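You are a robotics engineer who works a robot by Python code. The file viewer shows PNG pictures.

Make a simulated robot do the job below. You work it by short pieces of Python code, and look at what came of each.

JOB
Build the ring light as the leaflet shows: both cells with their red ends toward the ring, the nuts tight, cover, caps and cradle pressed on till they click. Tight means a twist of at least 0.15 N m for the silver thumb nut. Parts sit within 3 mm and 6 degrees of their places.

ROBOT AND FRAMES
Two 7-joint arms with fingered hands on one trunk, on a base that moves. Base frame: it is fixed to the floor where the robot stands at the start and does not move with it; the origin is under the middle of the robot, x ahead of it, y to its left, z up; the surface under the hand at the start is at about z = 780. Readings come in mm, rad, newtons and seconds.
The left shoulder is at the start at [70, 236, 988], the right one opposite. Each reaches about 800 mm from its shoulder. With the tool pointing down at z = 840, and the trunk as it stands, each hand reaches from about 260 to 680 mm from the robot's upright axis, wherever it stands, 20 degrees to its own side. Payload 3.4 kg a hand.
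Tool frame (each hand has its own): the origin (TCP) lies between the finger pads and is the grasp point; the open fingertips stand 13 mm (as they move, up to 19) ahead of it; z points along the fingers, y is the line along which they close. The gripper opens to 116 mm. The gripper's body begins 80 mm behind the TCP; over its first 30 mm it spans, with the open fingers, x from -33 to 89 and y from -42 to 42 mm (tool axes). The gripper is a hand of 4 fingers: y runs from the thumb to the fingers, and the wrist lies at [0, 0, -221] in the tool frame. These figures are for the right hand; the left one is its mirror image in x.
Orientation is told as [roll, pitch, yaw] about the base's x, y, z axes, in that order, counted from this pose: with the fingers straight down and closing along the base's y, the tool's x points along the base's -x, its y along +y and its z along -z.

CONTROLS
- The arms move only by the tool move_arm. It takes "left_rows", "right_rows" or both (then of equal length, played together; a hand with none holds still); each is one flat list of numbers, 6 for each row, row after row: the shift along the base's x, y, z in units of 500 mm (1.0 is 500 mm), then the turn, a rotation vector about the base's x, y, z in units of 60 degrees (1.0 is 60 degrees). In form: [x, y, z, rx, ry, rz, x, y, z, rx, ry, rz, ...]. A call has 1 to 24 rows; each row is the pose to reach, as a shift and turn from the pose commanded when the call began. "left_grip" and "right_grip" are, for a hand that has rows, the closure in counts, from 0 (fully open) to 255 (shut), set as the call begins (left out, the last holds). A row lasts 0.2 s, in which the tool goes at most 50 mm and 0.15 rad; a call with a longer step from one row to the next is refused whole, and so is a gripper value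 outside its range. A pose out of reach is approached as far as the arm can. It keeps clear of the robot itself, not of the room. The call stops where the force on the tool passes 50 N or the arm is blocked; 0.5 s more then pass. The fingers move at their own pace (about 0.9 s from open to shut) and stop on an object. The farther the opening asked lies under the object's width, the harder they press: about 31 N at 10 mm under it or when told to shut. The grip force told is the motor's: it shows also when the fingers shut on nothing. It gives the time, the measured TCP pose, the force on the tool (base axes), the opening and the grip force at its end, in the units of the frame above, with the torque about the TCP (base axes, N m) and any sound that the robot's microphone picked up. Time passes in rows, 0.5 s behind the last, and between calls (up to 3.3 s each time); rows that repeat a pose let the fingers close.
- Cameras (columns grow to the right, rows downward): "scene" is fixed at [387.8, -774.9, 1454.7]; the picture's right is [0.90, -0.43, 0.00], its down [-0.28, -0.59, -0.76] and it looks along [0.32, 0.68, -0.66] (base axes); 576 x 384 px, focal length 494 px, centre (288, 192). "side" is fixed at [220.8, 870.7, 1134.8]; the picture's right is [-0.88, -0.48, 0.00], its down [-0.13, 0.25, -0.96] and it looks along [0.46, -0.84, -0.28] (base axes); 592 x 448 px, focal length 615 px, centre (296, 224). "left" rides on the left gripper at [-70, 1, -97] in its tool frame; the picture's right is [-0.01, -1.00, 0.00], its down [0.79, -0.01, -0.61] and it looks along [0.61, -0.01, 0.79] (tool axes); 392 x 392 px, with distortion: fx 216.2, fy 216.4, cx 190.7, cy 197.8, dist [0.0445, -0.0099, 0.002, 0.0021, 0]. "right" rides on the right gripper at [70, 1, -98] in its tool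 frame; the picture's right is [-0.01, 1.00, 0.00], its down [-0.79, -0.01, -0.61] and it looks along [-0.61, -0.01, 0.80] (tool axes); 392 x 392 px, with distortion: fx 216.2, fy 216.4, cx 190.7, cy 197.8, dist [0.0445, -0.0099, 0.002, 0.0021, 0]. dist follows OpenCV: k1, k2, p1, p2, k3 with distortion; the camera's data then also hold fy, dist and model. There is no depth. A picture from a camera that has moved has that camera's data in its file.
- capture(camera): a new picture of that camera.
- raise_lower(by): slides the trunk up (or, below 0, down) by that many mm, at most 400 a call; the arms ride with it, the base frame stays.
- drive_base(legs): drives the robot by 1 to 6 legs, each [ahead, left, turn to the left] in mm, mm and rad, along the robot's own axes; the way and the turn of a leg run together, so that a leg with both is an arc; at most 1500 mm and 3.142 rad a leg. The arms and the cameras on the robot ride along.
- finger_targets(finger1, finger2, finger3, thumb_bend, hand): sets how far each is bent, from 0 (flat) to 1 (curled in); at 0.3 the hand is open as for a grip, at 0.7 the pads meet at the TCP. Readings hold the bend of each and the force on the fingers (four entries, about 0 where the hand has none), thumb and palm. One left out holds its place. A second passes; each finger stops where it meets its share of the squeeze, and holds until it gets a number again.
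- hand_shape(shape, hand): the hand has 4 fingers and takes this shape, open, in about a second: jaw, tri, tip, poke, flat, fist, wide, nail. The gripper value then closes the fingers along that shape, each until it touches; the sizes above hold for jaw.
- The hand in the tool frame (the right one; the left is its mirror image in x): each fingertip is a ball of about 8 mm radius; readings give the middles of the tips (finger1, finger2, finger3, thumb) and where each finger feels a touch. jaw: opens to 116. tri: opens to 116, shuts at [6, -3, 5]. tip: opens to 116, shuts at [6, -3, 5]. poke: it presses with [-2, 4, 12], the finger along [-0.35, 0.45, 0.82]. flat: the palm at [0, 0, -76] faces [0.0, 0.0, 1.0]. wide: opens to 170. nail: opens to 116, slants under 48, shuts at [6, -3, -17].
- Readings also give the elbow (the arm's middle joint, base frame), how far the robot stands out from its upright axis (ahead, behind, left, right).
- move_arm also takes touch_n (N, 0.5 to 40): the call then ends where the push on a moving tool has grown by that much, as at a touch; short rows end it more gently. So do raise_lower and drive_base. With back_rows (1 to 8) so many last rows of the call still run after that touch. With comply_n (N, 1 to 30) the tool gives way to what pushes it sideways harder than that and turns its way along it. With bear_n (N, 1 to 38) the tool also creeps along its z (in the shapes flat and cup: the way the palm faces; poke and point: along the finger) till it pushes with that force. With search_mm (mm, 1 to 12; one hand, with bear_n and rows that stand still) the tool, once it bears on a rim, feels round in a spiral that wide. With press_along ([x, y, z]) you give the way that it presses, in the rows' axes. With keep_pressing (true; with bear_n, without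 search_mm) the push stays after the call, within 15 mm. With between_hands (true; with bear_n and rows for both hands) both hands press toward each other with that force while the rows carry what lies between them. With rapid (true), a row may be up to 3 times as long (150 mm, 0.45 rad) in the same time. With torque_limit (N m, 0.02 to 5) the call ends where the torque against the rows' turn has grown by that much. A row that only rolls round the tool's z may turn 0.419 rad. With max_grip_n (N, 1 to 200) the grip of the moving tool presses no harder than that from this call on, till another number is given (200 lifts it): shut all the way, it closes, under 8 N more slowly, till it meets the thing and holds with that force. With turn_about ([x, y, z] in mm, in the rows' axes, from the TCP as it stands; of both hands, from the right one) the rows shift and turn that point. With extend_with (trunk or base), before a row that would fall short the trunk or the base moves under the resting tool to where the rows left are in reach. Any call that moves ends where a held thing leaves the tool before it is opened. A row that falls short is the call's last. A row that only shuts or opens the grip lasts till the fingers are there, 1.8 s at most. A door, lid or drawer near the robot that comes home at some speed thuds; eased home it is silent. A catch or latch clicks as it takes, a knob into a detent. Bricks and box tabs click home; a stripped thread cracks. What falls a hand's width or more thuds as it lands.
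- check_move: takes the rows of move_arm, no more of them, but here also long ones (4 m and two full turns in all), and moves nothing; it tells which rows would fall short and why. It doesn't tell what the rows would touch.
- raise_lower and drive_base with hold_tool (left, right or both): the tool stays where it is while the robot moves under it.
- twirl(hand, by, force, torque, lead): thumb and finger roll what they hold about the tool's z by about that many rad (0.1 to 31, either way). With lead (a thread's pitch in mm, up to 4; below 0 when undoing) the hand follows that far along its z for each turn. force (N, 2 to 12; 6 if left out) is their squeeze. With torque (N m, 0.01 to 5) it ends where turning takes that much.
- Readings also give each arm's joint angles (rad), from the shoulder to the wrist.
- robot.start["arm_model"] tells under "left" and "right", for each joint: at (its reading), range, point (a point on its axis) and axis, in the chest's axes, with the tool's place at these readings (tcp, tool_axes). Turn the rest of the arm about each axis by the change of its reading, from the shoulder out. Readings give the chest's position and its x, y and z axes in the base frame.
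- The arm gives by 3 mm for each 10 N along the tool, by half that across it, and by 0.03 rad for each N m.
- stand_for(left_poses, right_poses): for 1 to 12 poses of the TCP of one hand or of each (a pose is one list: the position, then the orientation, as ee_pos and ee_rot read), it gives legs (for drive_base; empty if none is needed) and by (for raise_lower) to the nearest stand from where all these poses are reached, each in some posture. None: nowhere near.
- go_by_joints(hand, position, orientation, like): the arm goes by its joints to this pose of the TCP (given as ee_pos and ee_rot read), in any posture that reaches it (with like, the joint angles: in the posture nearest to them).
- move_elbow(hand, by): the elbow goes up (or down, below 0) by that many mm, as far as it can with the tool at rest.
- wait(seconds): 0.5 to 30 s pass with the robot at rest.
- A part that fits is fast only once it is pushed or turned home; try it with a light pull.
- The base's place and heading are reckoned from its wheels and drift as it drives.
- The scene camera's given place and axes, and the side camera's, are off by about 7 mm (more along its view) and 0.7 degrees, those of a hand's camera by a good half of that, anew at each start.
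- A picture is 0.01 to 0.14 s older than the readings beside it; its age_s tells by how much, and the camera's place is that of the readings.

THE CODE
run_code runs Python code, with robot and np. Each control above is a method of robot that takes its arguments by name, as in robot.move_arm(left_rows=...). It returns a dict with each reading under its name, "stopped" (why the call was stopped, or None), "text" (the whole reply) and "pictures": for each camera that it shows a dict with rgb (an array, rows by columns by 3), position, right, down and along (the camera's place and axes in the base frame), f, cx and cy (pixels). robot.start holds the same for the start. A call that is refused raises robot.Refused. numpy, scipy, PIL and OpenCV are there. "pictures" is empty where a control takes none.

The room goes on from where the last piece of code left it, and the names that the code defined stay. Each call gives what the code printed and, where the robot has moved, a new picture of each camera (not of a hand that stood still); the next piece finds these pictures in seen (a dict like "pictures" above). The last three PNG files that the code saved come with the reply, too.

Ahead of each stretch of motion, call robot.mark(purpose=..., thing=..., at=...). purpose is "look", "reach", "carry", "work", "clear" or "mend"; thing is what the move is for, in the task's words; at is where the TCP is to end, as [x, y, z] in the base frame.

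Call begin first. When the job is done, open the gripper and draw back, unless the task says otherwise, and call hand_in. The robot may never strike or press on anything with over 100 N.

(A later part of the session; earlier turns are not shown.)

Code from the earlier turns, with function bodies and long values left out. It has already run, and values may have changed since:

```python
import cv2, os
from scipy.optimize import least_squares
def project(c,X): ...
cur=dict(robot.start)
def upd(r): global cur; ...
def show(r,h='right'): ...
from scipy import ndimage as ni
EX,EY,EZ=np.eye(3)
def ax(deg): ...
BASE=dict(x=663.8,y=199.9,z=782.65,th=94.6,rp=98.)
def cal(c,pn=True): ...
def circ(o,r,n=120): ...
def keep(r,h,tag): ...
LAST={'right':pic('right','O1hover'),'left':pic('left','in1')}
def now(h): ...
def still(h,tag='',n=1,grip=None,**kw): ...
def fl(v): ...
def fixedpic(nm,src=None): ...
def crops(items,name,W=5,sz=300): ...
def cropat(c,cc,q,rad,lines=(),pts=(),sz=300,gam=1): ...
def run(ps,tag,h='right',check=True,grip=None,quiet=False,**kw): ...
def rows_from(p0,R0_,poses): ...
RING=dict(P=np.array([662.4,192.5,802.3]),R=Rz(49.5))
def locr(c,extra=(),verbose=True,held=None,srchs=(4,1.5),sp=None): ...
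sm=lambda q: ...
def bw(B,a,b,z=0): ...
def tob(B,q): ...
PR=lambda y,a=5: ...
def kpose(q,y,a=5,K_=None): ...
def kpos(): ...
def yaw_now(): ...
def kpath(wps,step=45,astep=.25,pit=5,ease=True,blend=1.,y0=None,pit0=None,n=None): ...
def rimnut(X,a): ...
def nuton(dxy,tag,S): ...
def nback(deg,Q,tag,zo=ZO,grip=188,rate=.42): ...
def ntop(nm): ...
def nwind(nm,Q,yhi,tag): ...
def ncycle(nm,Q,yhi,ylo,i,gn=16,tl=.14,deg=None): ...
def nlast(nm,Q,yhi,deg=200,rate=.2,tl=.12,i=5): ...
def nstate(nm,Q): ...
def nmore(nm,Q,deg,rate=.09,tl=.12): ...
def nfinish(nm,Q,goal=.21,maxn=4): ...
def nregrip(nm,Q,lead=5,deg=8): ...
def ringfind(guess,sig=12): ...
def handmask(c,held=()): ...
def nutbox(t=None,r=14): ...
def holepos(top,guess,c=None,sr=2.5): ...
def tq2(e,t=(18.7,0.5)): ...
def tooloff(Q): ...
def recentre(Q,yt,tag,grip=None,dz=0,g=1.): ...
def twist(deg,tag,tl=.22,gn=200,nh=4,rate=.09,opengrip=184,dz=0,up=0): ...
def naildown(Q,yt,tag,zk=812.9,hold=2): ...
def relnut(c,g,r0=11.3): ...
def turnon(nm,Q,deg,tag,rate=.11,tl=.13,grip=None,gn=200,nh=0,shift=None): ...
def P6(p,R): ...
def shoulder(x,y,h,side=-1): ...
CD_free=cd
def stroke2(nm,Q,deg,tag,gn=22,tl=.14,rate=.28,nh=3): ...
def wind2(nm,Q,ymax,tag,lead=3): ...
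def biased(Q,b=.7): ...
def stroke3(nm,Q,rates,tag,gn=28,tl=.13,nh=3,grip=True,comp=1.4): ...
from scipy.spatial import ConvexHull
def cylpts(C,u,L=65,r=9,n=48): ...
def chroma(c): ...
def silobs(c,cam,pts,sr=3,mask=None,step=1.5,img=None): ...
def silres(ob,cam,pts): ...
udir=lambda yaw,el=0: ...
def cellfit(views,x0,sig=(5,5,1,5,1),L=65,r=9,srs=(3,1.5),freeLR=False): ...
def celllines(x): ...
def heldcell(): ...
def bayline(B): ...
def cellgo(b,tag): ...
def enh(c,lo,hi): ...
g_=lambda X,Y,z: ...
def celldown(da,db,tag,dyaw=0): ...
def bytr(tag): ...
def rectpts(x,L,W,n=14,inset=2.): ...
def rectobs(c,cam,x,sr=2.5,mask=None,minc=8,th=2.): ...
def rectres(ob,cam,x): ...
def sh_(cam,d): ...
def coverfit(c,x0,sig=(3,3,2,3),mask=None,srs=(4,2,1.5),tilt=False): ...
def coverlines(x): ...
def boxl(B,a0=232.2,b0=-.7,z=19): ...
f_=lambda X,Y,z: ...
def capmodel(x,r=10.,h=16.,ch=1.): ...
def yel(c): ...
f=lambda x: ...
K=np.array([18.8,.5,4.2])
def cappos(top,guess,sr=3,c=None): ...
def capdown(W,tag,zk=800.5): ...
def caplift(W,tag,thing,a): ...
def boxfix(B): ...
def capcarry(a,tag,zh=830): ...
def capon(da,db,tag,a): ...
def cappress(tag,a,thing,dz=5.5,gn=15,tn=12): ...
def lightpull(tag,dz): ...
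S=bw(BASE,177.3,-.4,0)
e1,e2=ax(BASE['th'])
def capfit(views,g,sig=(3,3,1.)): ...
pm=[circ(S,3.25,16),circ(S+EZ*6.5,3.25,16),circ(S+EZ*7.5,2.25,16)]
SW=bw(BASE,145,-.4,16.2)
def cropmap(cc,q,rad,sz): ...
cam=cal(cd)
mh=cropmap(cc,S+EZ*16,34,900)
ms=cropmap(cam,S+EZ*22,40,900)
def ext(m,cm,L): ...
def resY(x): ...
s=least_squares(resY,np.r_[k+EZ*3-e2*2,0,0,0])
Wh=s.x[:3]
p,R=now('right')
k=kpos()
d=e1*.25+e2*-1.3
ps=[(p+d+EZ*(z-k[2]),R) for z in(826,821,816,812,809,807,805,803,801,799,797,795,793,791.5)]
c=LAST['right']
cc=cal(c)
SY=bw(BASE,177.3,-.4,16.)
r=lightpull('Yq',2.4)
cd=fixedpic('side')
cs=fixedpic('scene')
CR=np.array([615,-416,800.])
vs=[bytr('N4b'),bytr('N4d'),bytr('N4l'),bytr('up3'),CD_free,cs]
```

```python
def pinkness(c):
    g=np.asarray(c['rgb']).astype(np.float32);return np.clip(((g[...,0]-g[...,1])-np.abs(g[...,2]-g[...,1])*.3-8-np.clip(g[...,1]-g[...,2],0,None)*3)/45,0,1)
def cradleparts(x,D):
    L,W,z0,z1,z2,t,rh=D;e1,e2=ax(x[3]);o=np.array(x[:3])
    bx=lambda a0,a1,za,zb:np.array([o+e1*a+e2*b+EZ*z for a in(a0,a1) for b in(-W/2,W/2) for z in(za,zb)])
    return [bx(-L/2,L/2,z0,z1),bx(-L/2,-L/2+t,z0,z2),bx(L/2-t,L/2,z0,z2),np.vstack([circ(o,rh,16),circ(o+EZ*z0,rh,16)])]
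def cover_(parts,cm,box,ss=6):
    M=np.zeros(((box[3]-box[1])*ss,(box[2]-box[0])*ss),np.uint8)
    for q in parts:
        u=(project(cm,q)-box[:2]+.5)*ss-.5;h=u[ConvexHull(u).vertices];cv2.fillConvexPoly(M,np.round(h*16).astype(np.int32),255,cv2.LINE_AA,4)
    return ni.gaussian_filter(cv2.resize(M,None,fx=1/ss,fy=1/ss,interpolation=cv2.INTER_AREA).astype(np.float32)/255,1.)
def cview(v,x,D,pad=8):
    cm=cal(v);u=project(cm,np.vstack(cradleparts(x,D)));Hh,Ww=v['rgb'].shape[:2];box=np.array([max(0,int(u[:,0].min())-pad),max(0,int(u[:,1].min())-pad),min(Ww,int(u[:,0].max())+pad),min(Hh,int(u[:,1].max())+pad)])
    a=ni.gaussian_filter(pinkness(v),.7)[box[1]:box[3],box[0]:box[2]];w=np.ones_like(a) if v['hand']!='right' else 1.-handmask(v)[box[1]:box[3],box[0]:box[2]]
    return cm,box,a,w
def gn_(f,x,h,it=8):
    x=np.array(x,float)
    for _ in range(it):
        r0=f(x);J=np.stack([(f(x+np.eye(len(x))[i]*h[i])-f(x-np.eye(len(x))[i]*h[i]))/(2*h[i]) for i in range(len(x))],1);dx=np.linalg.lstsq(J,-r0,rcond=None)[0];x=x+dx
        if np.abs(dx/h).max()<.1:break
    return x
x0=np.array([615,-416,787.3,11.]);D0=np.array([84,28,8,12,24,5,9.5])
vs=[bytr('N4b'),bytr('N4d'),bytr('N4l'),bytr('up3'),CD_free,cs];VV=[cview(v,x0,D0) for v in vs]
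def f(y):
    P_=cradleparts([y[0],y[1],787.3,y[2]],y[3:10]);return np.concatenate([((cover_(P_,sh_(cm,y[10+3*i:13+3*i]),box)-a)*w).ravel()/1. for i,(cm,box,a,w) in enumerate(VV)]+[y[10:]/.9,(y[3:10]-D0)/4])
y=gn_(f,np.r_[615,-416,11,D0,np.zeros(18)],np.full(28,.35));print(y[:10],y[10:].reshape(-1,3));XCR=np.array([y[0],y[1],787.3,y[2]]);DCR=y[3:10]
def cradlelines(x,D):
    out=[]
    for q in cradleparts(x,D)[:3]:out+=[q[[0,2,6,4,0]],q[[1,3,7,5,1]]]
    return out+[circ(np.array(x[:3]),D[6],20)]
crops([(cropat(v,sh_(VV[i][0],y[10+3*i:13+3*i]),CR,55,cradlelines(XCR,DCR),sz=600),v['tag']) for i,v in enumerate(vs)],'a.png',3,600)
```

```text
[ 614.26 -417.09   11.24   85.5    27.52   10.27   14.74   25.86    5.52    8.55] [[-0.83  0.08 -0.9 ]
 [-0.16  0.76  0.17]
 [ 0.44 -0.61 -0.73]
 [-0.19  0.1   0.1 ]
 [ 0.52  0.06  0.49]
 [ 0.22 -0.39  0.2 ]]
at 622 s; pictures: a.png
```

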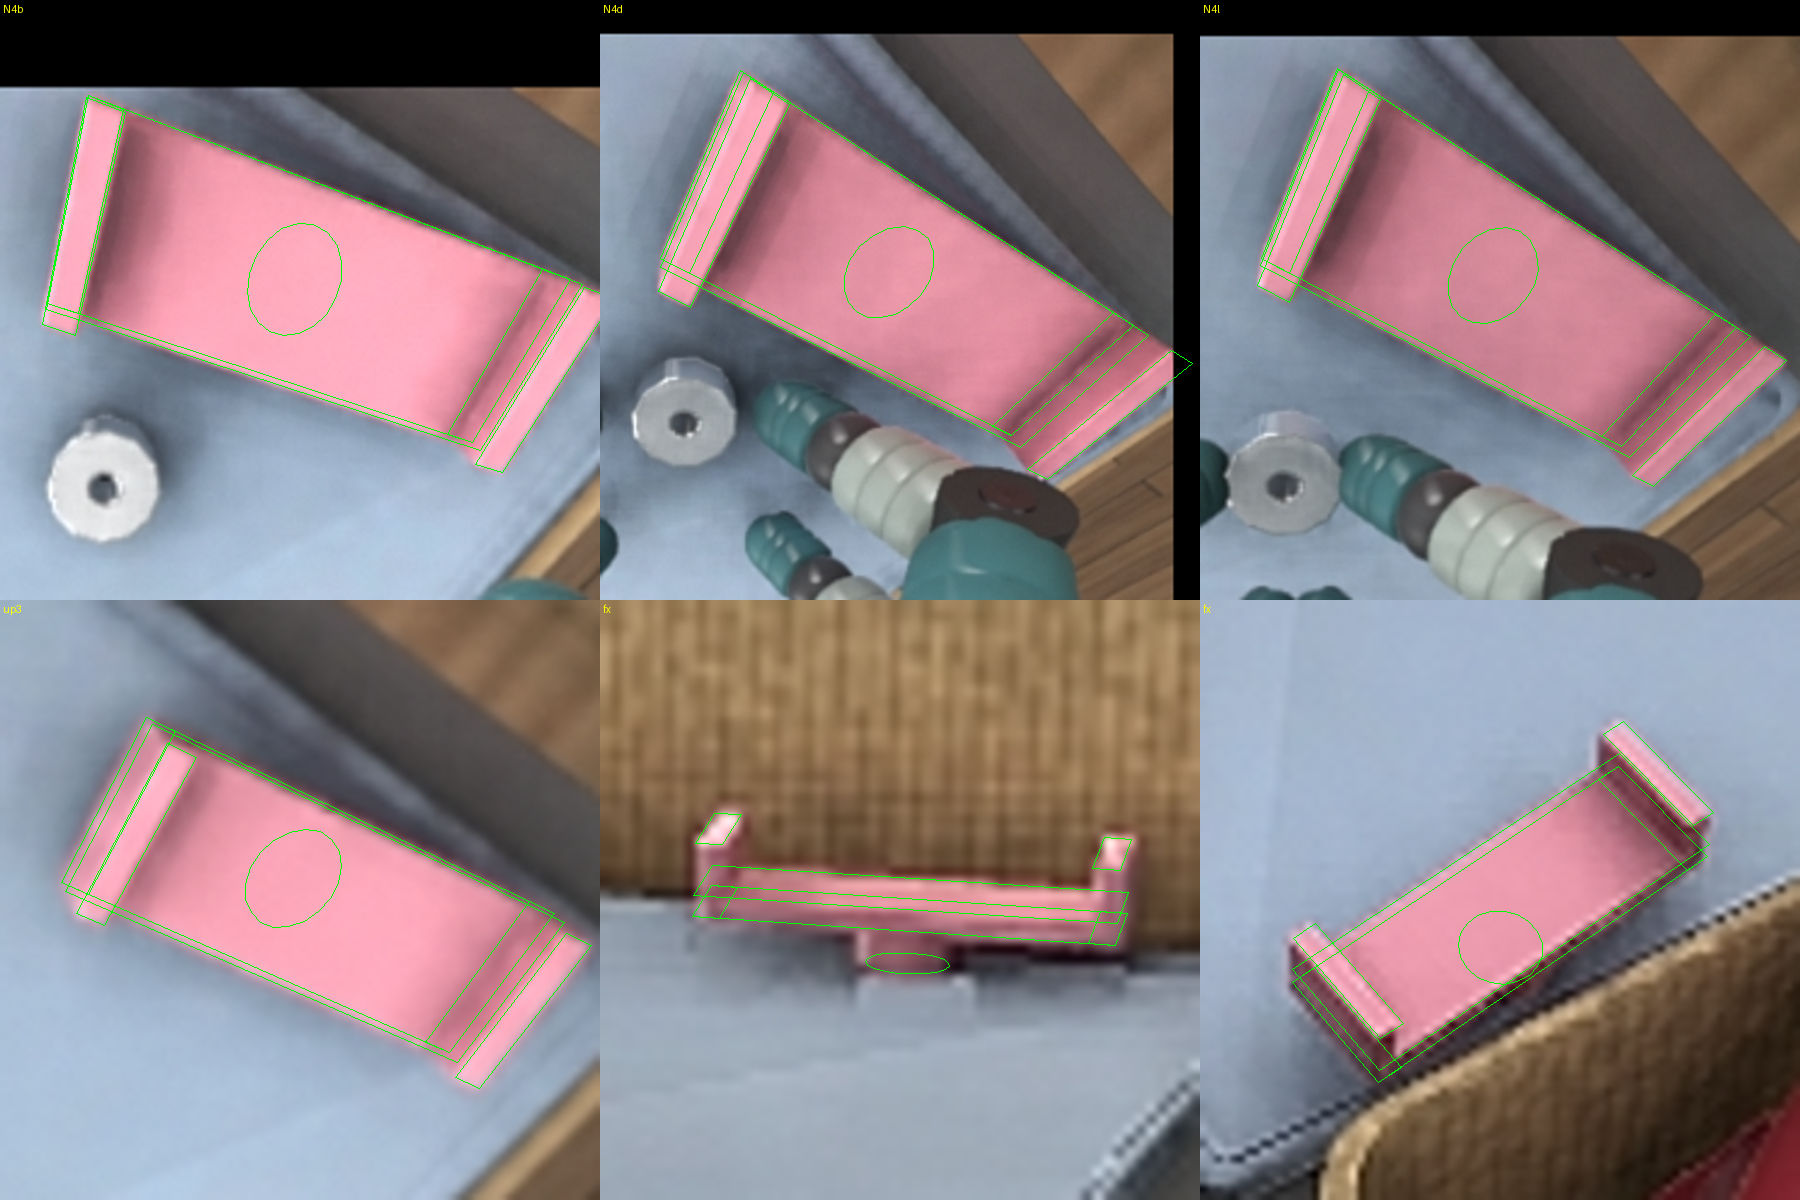

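```python
def kpath2(wps,pits,step=44,blend=.6,y0=None):
    """like kpath, with the lean running from pits[0] to pits[1] between two shares of the way"""
    ps=kpath(wps,step=step,astep=.13,pit=pits[0],blend=blend,y0=y0);out=[];n=len(ps)
    for i,(q,Rq) in enumerate(ps):
        u=np.clip(((i+1)/n-pits[2])/(pits[3]-pits[2]),0,1);out.append(kpose(q+Rq@K,np.degrees(np.arctan2(-Rq[0,1],Rq[1,1])),pits[0]+(pits[1]-pits[0])*u))
    return out
p,R=now('right');k=kpos();robot.mark(purpose='clear',thing='yellow cap',at=fl(p+EZ*40))
r=run([(p-EZ*1.5,R),(p+EZ*2,R),(p+EZ*16,R),(p+EZ*40,R)],'Yr',grip=186,quiet=True);cY=LAST['right'];cdY=fixedpic('side')
k=kpos();PC=-7;yC=XCR[3]+90
ps=kpath2([(np.r_[k[:2]+[-2,-40],866],99.6),(np.r_[XCR[:2]+[3,50],872],yC),(np.r_[XCR[:2],850],yC)],(35,PC,.05,.8),step=47);print(len(ps))
robot.mark(purpose='reach',thing='cradle',at=fl(kpose(np.r_[XCR[:2],805],yC,PC)[0]))
r=run(ps,'CRa',grip=40,rapid=True);c=LAST['right'];K=np.array([18.8,.4,4.8])
def cradlefit(views,x0,sig=(3,3,1.5,3)):
    VV=[cview(v,x0,DCR,pad=10) for v in views]
    f=lambda x:np.concatenate([((cover_(cradleparts(x,DCR),cm,box)-a)*w).ravel() for cm,box,a,w in VV]+[(x-x0)/sig]);x=gn_(f,x0,np.array([.3,.3,.3,.4]));print('cradle',x);return x
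x=cradlefit([c],XCR);print(kpos(),yaw_now(),r['right_fingertips'])
cd=fixedpic('side');crops([(cropat(c,cal(c),x[:3]+EZ*15,60,cradlelines(x,DCR),sz=900),'h'),(cropat(cd,cal(cd),bw(BASE,175,0,10),60,capmodel(SY,10.4,16.,1.5),sz=900,gam=.7),'s')],'a.png',2,900)
```

```text
18
NOT MOVED right hand would fall short: row 6, 7, 8, 9, 10, 11, 12, 13, 14, 15, 16, 17, 18 (row 6: joint 4 at its end (1 is at the shoulder); short by 20.0 mm and 0.017 rad; another posture of the arm reaches the last pose; with extend_with the robot looks for a place from which the rows are in reach)
right fingertips at the last pose, as now bent (base frame): [[588.0, -422.0, 850.0], [582.0, -385.0, 845.0], [627.0, -376.0, 847.0], [634.0, -413.0, 851.0]]
cradle [ 611.16 -418.01  787.71    8.35]
Traceback (most recent call last):
  File "code259", line 17, in <module>
    x=cradlefit([c],XCR);print(kpos(),yaw_now(),r['right_fingertips'])
                                                ~^^^^^^^^^^^^^^^^^^^^
TypeError: 'NoneType' object is not subscriptable
at 624 s; pictures: scene, right, side
```

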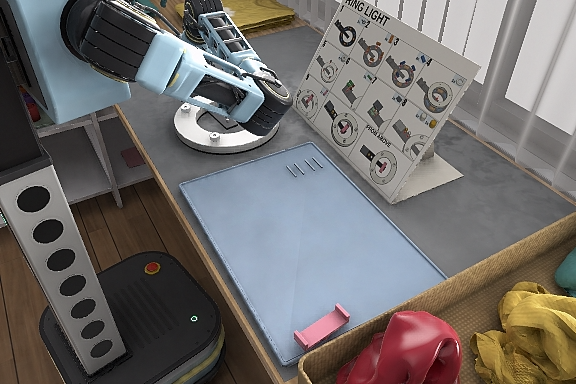

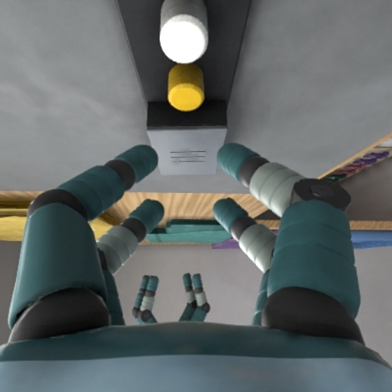

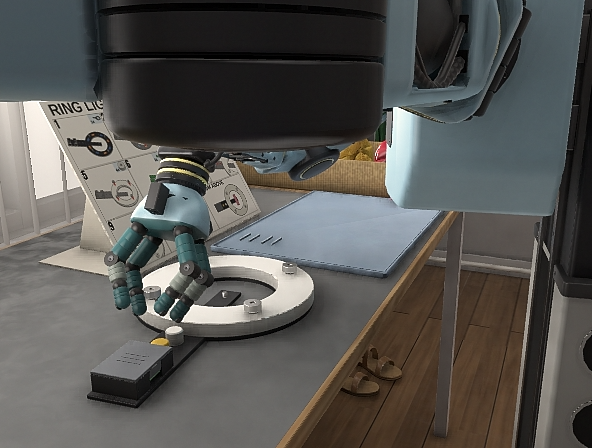

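```python
k=kpos()
ps=kpath2([(np.r_[k[:2]+[15,-40],862],99.6),(np.array([745,60,866.]),100),(np.array([735,-170,868.]),100.5),(np.r_[XCR[:2]+[25,40],868],yC),(np.r_[XCR[:2],850],yC)],(35,PC,.05,.7),step=48,blend=1.5);print(len(ps))
r=run(ps,'CRa',grip=40,rapid=True)
if r:
    c=LAST['right'];x=cradlefit([c],XCR);print(kpos(),yaw_now(),r['right_fingertips'])
    cd=fixedpic('side');crops([(cropat(c,cal(c),x[:3]+EZ*15,60,cradlelines(x,DCR),sz=900),'h'),(cropat(cd,cal(cd),bw(BASE,175,0,10),60,capmodel(SY,10.4,16.,1.5),sz=900,gam=.7),'s')],'a.png',2,900)
```

```text
19
t 628.9 stopped None | pos [605.6, -401.4, 851.0] rot [ -0.11   7.05 101.01] F [0.4, -0.2, -0.5] M [-0.02, 0.02, 0.01] gap 96.6 grip 0.1
{"right joints allow a turn about the tool's z of": [4.887, -2.618]}
cradle [ 614.07 -417.9   787.34   11.13]
[ 612.7  -420.72  848.34] 101.02450151359665 [[19.2, 56.5, 4.4], [-19.1, 56.7, 4.8], [-19.2, -56.1, 4.3], [18.4, -57.0, 3.4]]
at 629 s; pictures: scene, right, side, a.png
```

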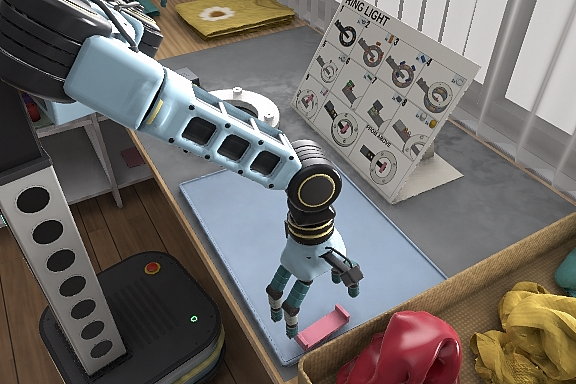

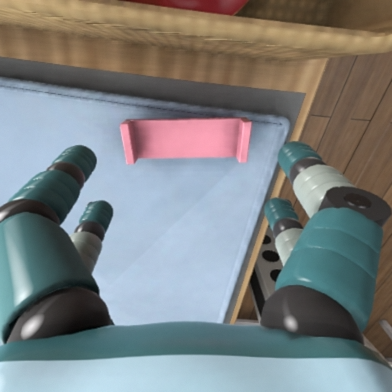

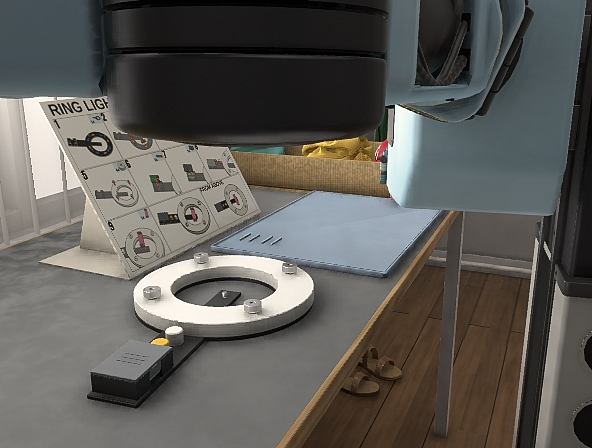

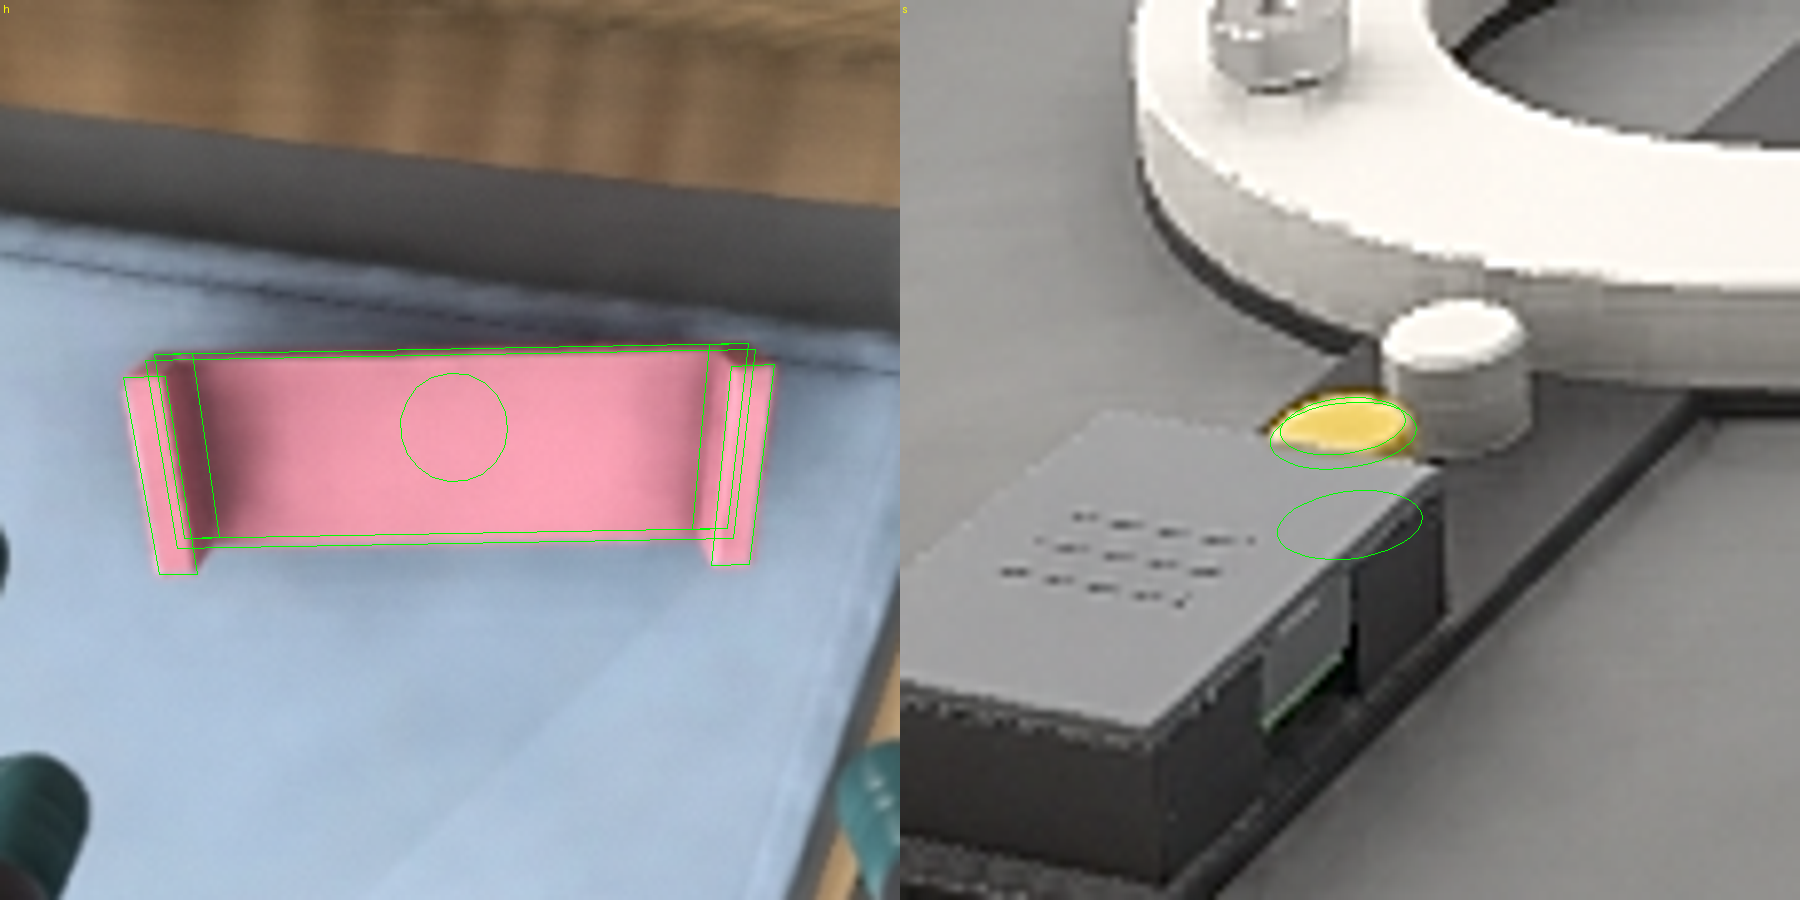

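```python
k=kpos();y=x[3]+90
ps=[kpose(np.r_[k[:2]+(x[:2]-k[:2])*min(1,(i+1)/2),z],y,PC) for i,z in enumerate((842,831,820,812,807.5,805.7))]
r=run(ps,'CRd',grip=44);c=LAST['right'];x=cradlefit([c],x,sig=(3,3,1,3));print(kpos(),yaw_now(),tooloff(x[:3]),r['right_fingertips'])
cropat(c,cal(c),x[:3]+EZ*15,70,cradlelines(x,DCR),sz=1000).save('a.png')
```

```text
t 630.5 stopped None | pos [608.4, -396.7, 811.6] rot [  0.29   6.88 101.53] F [0.3, 0.6, 0.1] M [0.03, -0.02, 0.01] gap 95.1 grip 0.1
{"right joints allow a turn about the tool's z of": [3.316, -2.618]}
cradle [ 612.38 -415.64  786.66   11.12]
[ 614.11 -414.31  806.36] 101.5120724368425 [0.96 1.96] [[19.6, 56.2, 4.8], [-19.1, 56.7, 4.8], [-19.2, -56.5, 4.7], [18.7, -56.3, 4.5]]
at 630 s; pictures: scene, right, side, a.png
```

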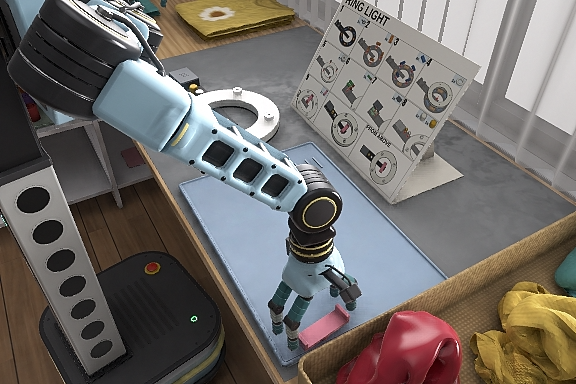

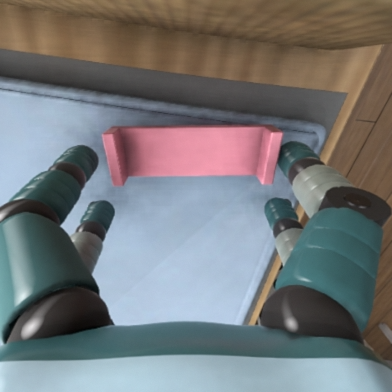

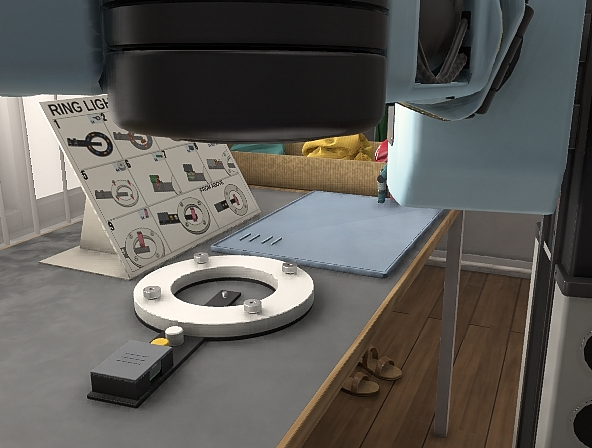

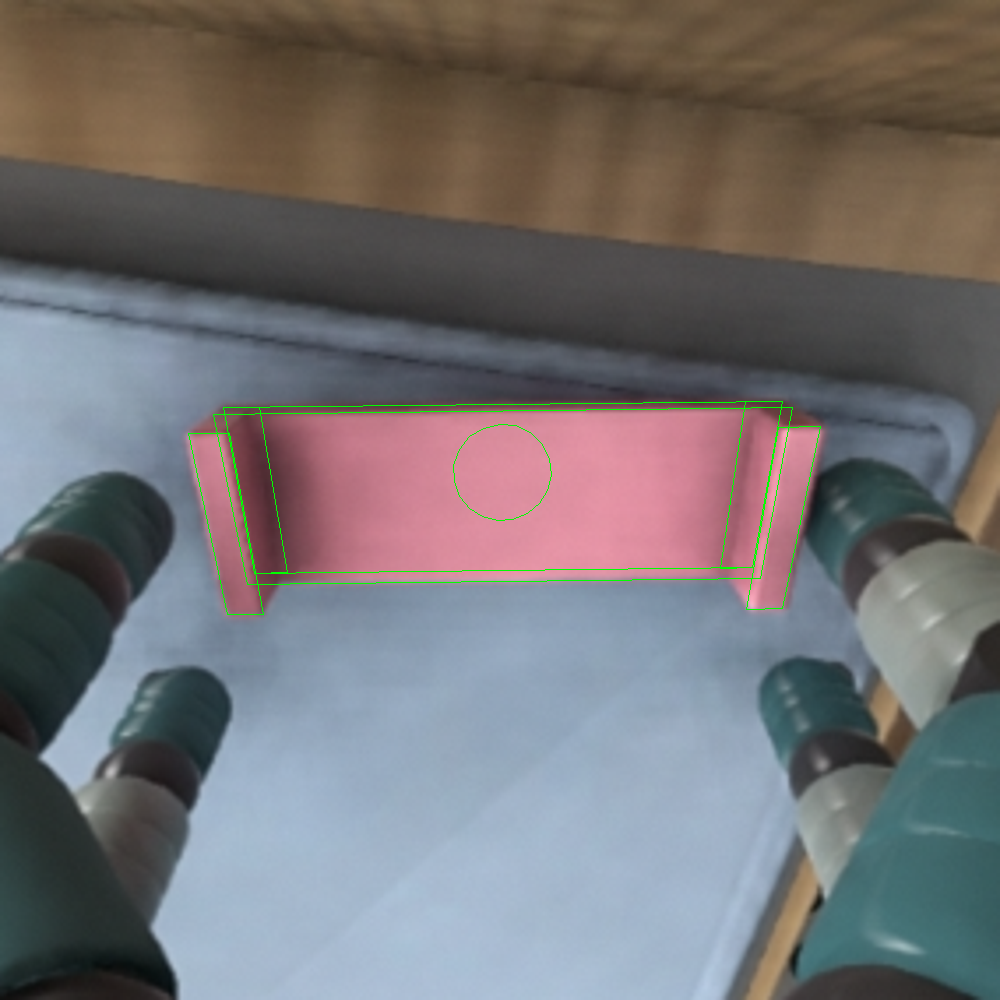

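```python
k=kpos();q,Rq=kpose(np.r_[k[:2]+(x[:2]-k[:2])*.85,k[2]-1.2],x[3]+90,PC)
robot.mark(purpose='carry',thing='cradle',at=fl(kpose(bw(BASE,0,0,18.5),BASE['th'],PC)[0]))
p,R=now('right');r=run([(q,Rq)]*5+[(q+EZ*u,Rq) for u in(4,13,28)],'CRl',grip=255,max_grip_n=9);c=LAST['right'];print(r['right_finger forces'],r['right_fingertips'])
k=kpos();x=cradlefit([c],np.r_[k[:2],k[2]-18.5,yaw_now()-90],sig=(3,3,2,3));print(k,yaw_now(),tooloff(x[:3]),x[2]-k[2])
cropat(c,cal(c),x[:3]+EZ*15,70,cradlelines(x,DCR),sz=1000).save('a.png')
```

```text
t 632.6 stopped None | pos [609.9, -396.1, 837.4] rot [ -0.06   7.16 101.07] F [-0.2, 0.1, -0.4] M [0.02, -0.04, -0.01] gap 68.6 grip 0.0
{"right joints allow a turn about the tool's z of": [5.061, -2.618]}
[0.2, 0.1, 0.0, 0.1, 0.2, 0.1] [[18.5, 52.0, 5.9], [-18.8, 30.6, 5.1], [-19.4, -28.2, 5.6], [19.5, -49.4, 3.8]]
cradle [ 613.75 -415.38  815.91   10.72]
[ 615.15 -414.73  834.54] 100.95397479524381 [0.36 1.51] -18.639313620412054
at 633 s; pictures: scene, right, side, a.png
```

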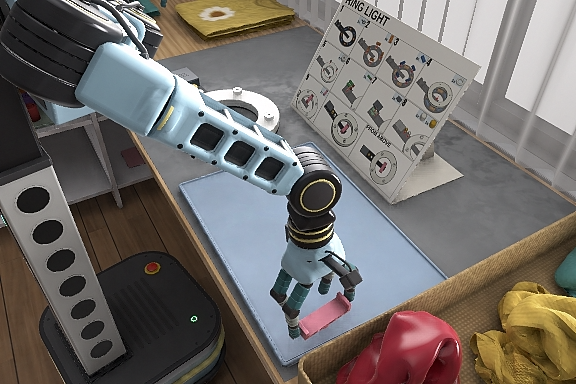

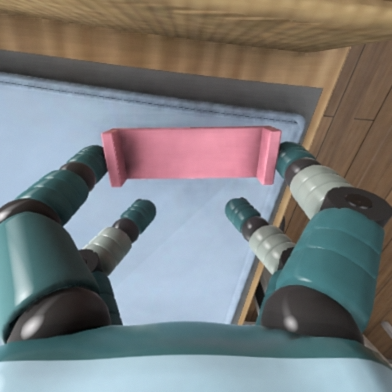

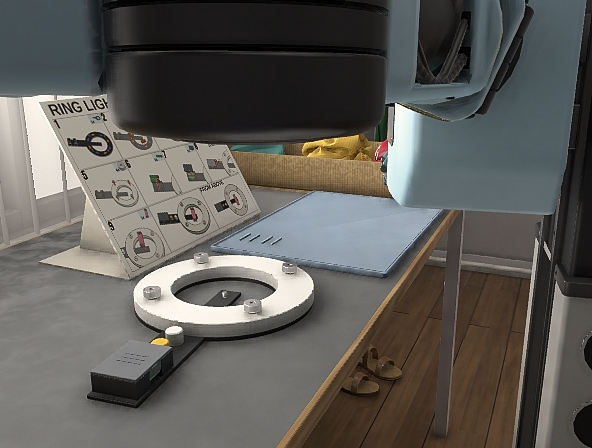

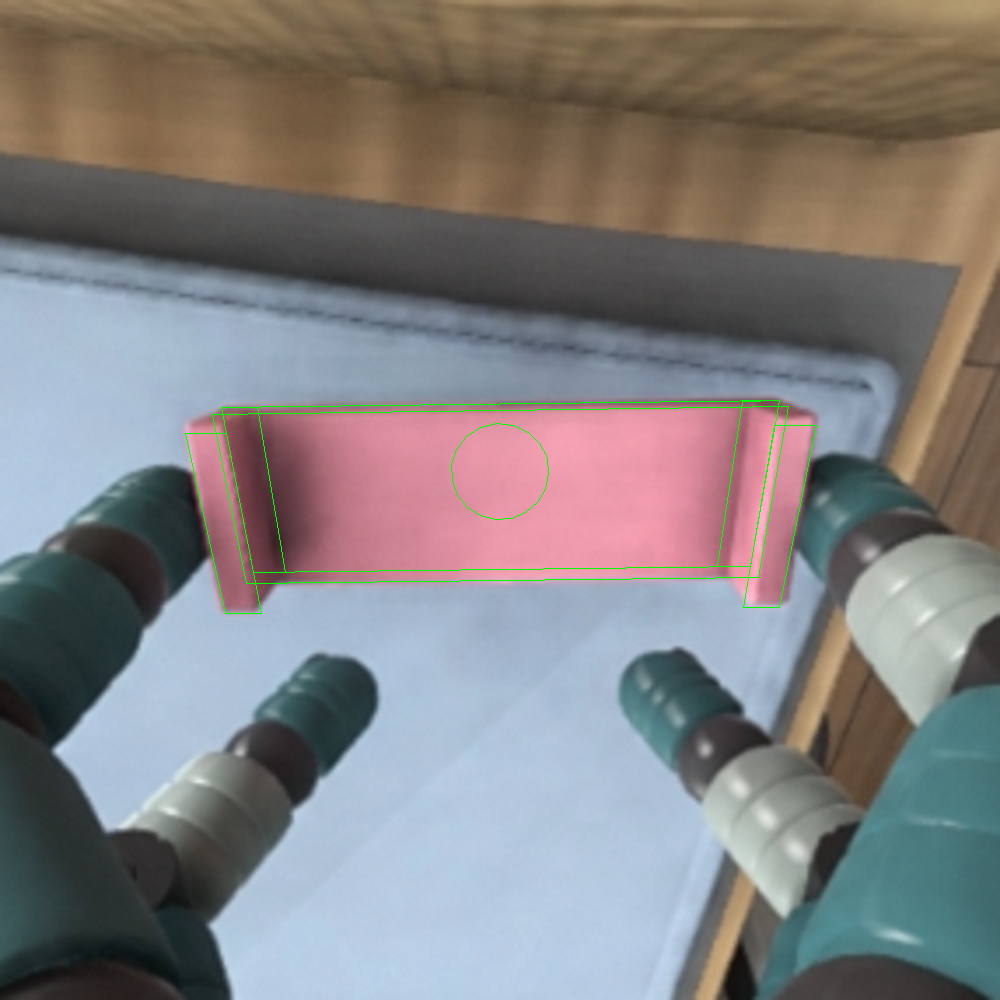

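```python
r=still('right','CRs',n=2);c=LAST['right'];print(r['right_finger forces'],r['right_fingertips'])
k=kpos();x=cradlefit([c],np.r_[k[:2],k[2]-18.5,yaw_now()-90],sig=(3,3,2,3));print(k,yaw_now(),tooloff(x[:3]),x[2]-k[2])
cropat(c,cal(c),x[:3]+EZ*15,70,cradlelines(x,DCR),sz=1000).save('a.png')
```

```text
t 633.6 stopped None | pos [608.3, -394.3, 837.5] rot [  0.     7.16 101.01] F [-0.3, -1.1, 0.4] M [0.04, -0.05, 0.02] gap 59.8 grip 0.1
{'left_mean force': [-0.13, -0.34, -0.02], 'right_mean force': [0.19, -0.02, -0.03]}
[0.2, 0.0, 0.0, 0.0, 0.2, 0.0] [[18.5, 52.0, 5.9], [-19.6, 17.3, 4.8], [-19.5, -15.2, 5.5], [19.5, -49.4, 3.8]]
cradle [ 613.53 -414.84  815.77   10.73]
[ 614.91 -414.16  834.27] 100.95314249454056 [0.4  1.49] -18.504107780998424
at 634 s; pictures: scene, right, side, a.png
```

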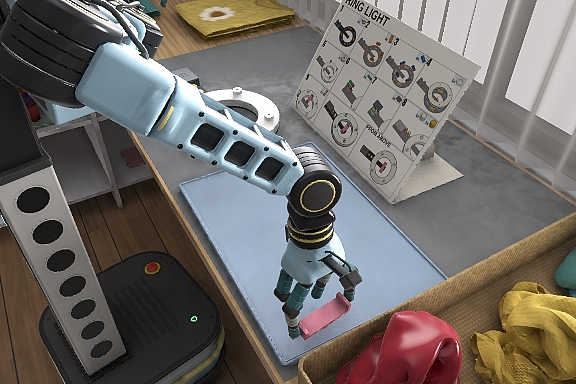

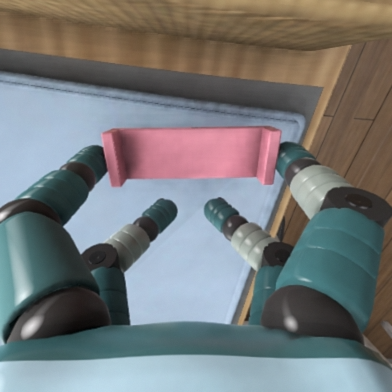

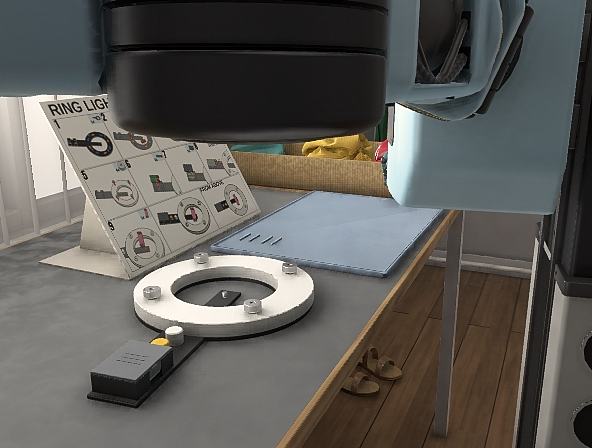

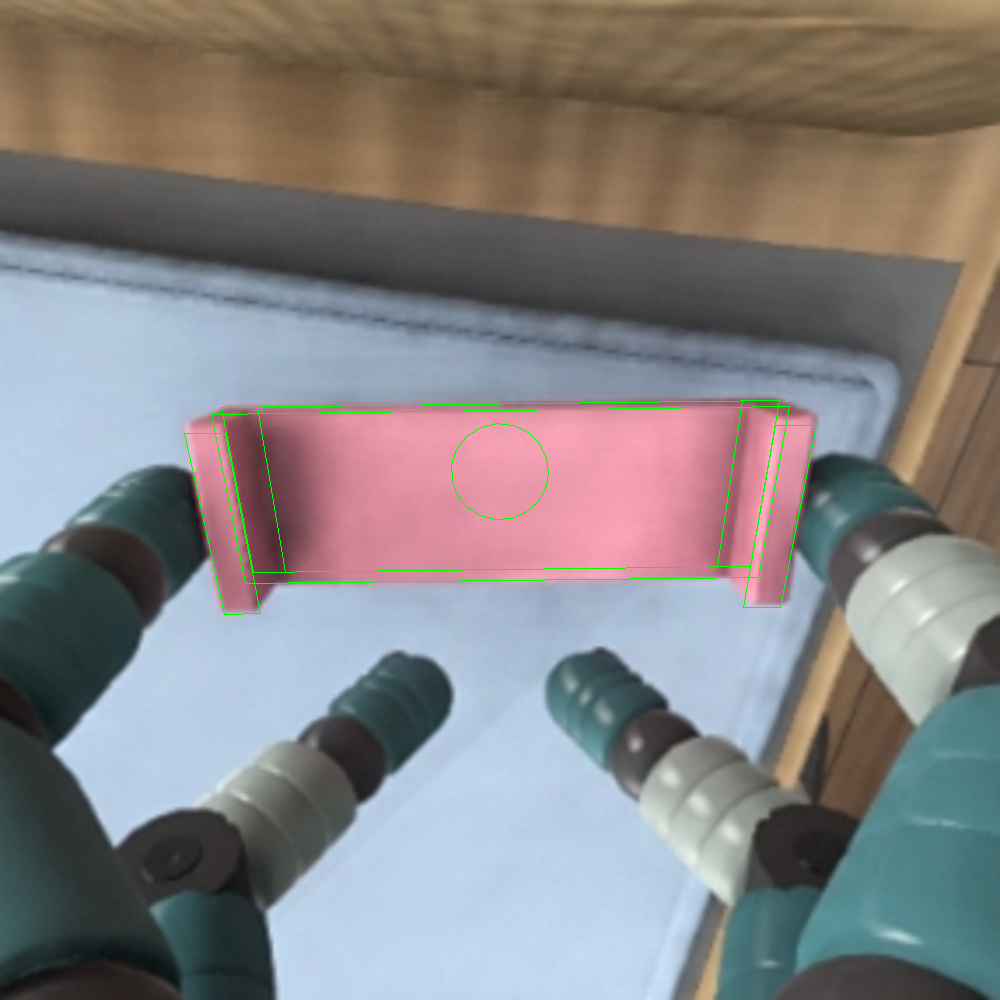

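```python
import inspect
print(K, PC, BASE, kpos(), yaw_now())
print(LAST.keys() if isinstance(LAST,dict) else type(LAST))
```

```text
[18.8  0.4  4.8] -7 {'x': np.float64(687.550413993739), 'y': np.float64(196.08717077678014), 'z': 784.890358229355, 'th': 99.54884932175906, 'rp': 98.05464308496677, 'pa': 13.07756363288085, 'pb': 8.14968034582283, 'ro': 125.02694272166622, 'ri': 74.92711886688421} [ 614.91 -414.16  834.27] 100.95314249454056
dict_keys(['right', 'left'])
at 634 s; pictures: none, as the robot has not moved
```

```python
r=upd(robot.wait(seconds=1.0));show(r)
print({k:v for k,v in r.items() if k.startswith('right') and ('finger' in k or 'tip' in k or 'touch' in k)})
```

```text
t 634.6 stopped None | pos [608.3, -394.3, 837.4] rot [  0.     7.16 101.01] F [0.1, -0.6, 0.1] M [0.04, 0.01, -0.01] gap 51.1 grip 9.1
{'right_finger_gap': 51.1, 'right_finger forces': [3.6, 0.0, 0.0, 0.1, 3.6, 0.1], 'right_fingertips': [[18.8, 52.0, 5.1], [-19.0, 7.2, 4.4], [-18.8, -5.4, 4.2], [19.0, -47.2, 4.4]], 'right_touch': [[18.4, 45.5, 3.3], None, None, [19.4, -40.1, 3.5]]}
at 635 s; pictures: scene, right, side
```

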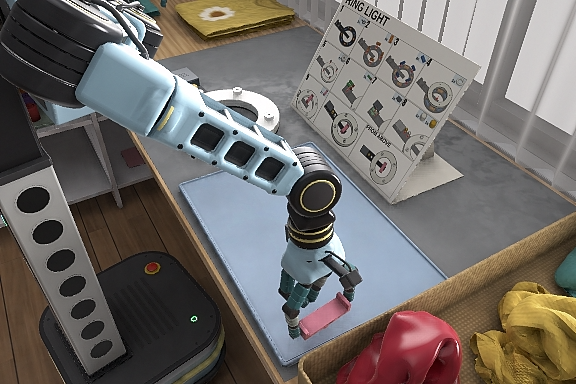

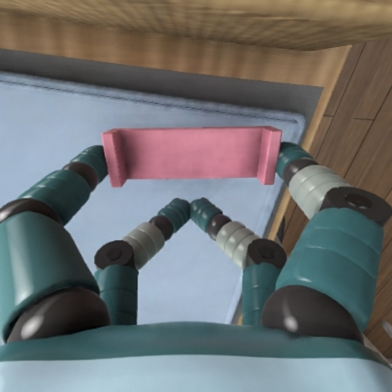

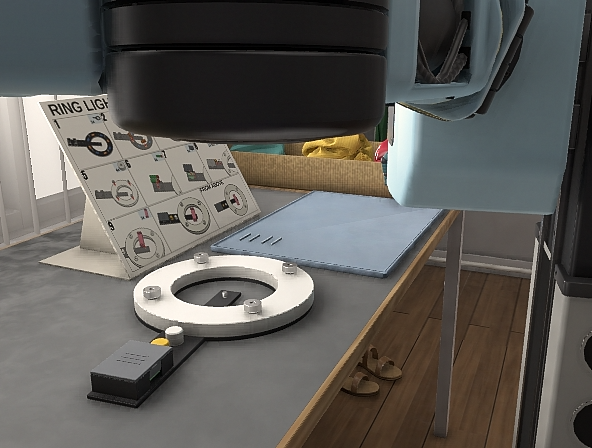

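```python
c=keep(r,'right','cr_held');c['pn']=np.zeros(6)
k=kpos();p,R=now('right')
x0=np.r_[k+R@np.array([.4,1.5,0])-EZ*18.5,yaw_now()-90.2]
x=cradlefit([c],x0,sig=(3,3,1.,3));print('off',tooloff(x[:3]),'below',k[2]-x[2],'axis-yaw',x[3]-yaw_now()+90)
im=cropat(c,cal(c),x[:3]+EZ*15,55,lines=cradlelines(x,DCR),sz=800);im.save('a.png')
post=bw(BASE,0,0,0);print(post)
psi=BASE['th']+.2
tgt=np.r_[post[:2],845]
for wps in ([([630,-370,875],101),([735,-180,885],100.6),([738,60,880],100),([post[0],post[1],866],psi),(tgt,psi)],
            [([630,-370,875],101),([715,-180,885],100.6),([720,60,880],100),([post[0],post[1],866],psi),(tgt,psi)]):
    ps=kpath(wps,step=45,pit=-7,blend=1.2);print(len(ps),robot.check_move(right_rows=rows_from(p,R,ps))['text'])
print(np.array([q+Rq@K for q,Rq in ps]).round(0))
```

```text
cradle [ 613.38 -414.75  815.64   10.78]
off [0.29 1.62] below 18.625657515240277 axis-yaw -0.17432500563678843
[687.55 196.09 784.89]
17 every row is in reach
right fingertips at the last pose, as now bent (base frame): [[633.0, 186.0, 845.0], [671.0, 231.0, 842.0], [682.0, 233.0, 842.0], [730.0, 202.0, 847.0]]
16 every row is in reach
right fingertips at the last pose, as now bent (base frame): [[633.0, 186.0, 845.0], [671.0, 231.0, 842.0], [682.0, 233.0, 842.0], [730.0, 202.0, 847.0]]
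[[ 622. -395.  852.]
 [ 635. -360.  873.]
 [ 652. -320.  878.]
 [ 671. -279.  880.]
 [ 689. -238.  882.]
 [ 706. -197.  884.]
 [ 715. -154.  884.]
 [ 716. -110.  884.]
 [ 717.  -65.  883.]
 [ 718.  -21.  882.]
 [ 719.   24.  881.]
 [ 717.   68.  879.]
 [ 708.  112.  875.]
 [ 697.  155.  870.]
 [ 689.  189.  857.]
 [ 688.  196.  845.]]
at 635 s; pictures: scene, side, a.png
```

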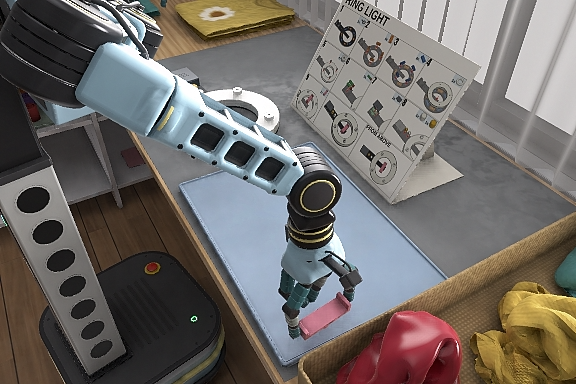

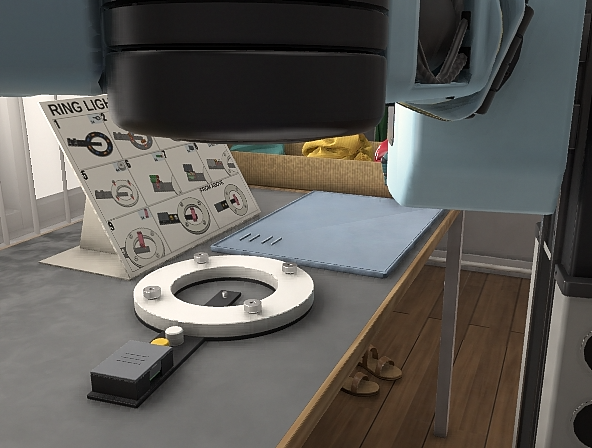

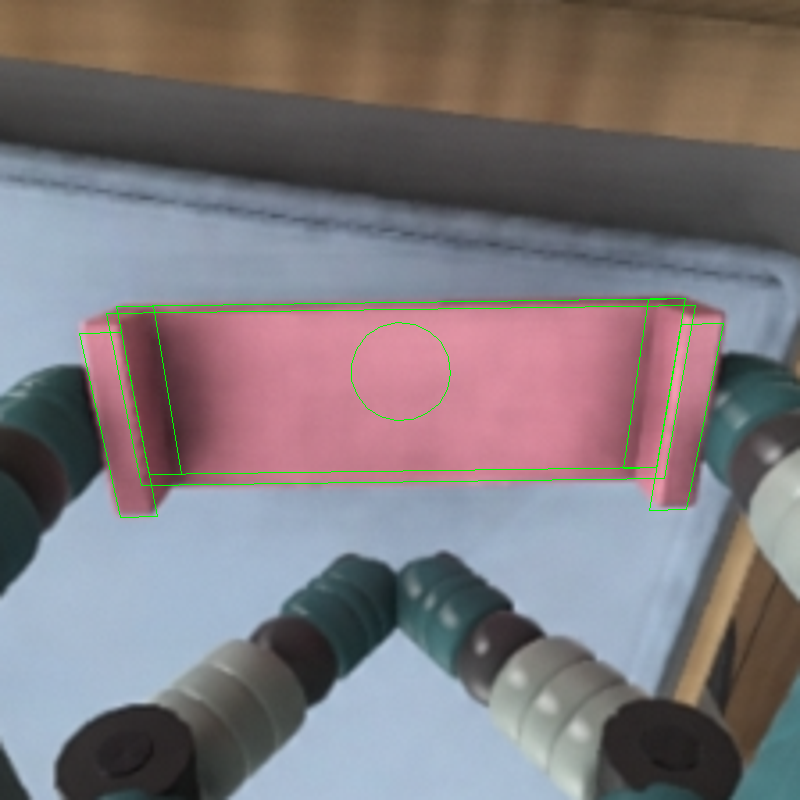

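```python
OFF=tooloff(x[:3]);BEL=k[2]-x[2]
psi=BASE['th']+.2
Rt=PR(psi,-7)
tgt=np.r_[(post-Rt@np.r_[OFF,0])[:2],833]
robot.mark(purpose='carry',thing='cradle',at=[float(v) for v in kpose(tgt,psi,-7)[0]])
wps=[([630,-370,875],101),([715,-180,885],100.6),([720,60,882],100),([tgt[0],tgt[1],870],psi),(tgt,psi)]
ps=kpath(wps,step=44,pit=-7,blend=1.1)
print(np.array([q+Rq@K for q,Rq in ps]).round(0))
r=run(ps,'cr_hover')
print(cur['right_finger forces'],kpos(),yaw_now())
```

```text
[[ 621. -396.  851.]
 [ 633. -363.  873.]
 [ 650. -325.  877.]
 [ 668. -286.  879.]
 [ 685. -246.  882.]
 [ 703. -207.  884.]
 [ 714. -167.  885.]
 [ 716. -124.  884.]
 [ 717.  -82.  884.]
 [ 718.  -39.  883.]
 [ 719.    4.  883.]
 [ 719.   46.  882.]
 [ 714.   88.  879.]
 [ 704.  130.  876.]
 [ 695.  172.  872.]
 [ 689.  195.  850.]
 [ 689.  197.  833.]]
t 639.3 stopped None | pos [681.9, 215.6, 838.0] rot [ 0.    6.53 99.52] F [0.4, 0.4, 0.1] M [-0.02, -0.01, -0.01] gap 49.5 grip 9.0
{'right_touch': [[19.6, 46.1, 2.2], None, None, [18.5, -40.5, 3.8]], "right joints allow a turn about the tool's z of": [1.396, -4.538]}
[9.3, 0.0, 0.1, 0.0, 9.2, 0.1] [687.37 196.37 835.66] 99.58670426471706
at 639 s; pictures: scene, right, side
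```

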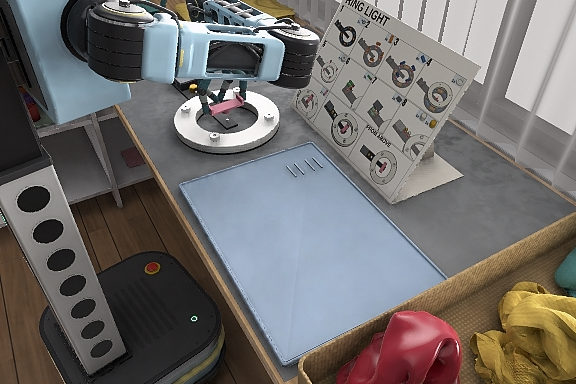

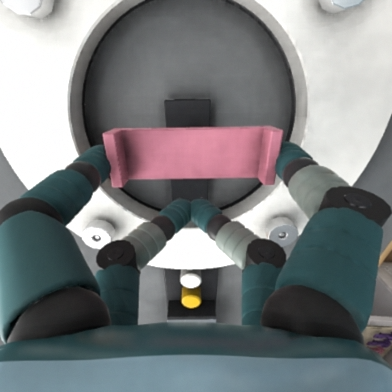

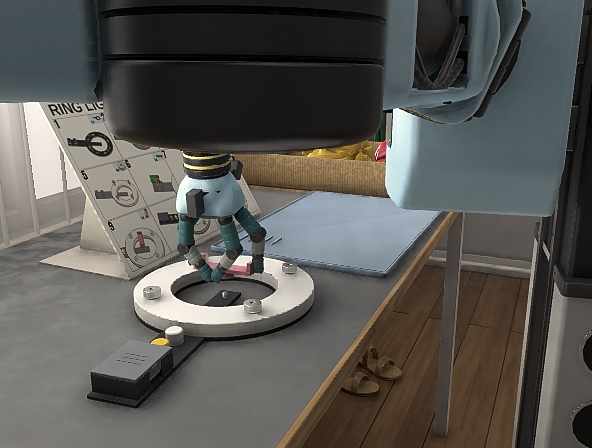

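```python
rc=robot.capture(camera='right');print([k_ for k_ in rc.keys()][:40])
c=LAST['right'];print(c['position'],rc['pictures']['right']['position'],c.get('age_s'))
```

```text
['stopped', 'text', 'taken', 'pictures']
[692.6 156.9 943.1] [692.6 156.9 943.1] 0.03
at 639 s; pictures: none, as the robot has not moved
```

```python
p,R=now('right');k=kpos()
xg=np.r_[k+R@np.r_[OFF,0]-EZ*BEL,yaw_now()-90.2]
c['held']=[ (R.T@(np.vstack(cradleparts(xg,DCR+np.array([6,6,0,0,0,0,0])))-p).T).T ]
locr(c)
x=cradlefit([c],xg,sig=(3,3,.6,3))
cc=cal(c)
print('cradle vs post',tob(BASE,x[:3]),'axis',x[3]+90-BASE['th'], 'ring centre',tob(BASE,RING['P']))
# spoke
sp_=[np.array([bw(BASE,a,b,0) for a,b in((-75,15),(15,15),(15,-15),(-75,-15))]),np.array([bw(BASE,a,b,0) for a,b in((75,15),(-15,15),(-15,-15),(75,-15))])]
lines=cradlelines(x,DCR)+sp_+[circ(post+EZ*7,4.75,24),circ(post+EZ*17.4,75,90)]
im=cropat(c,cc,post+EZ*15,80,lines=lines,sz=1000,gam=.6);im.save('a.png')
print(tob(BASE,k))
```

```text
cr_hover 22 rms 0.12 [-0.26  0.8  -0.85  0.01  0.    0.  ] bias 0.06
cradle [685.09 196.26 817.4    9.46]
cradle vs post [ 0.58  2.4  32.51] axis -0.08426448969686362 ring centre [ 0.05  0.3  17.41]
[ 0.31  0.13 50.77]
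at 639 s; pictures: a.png
```

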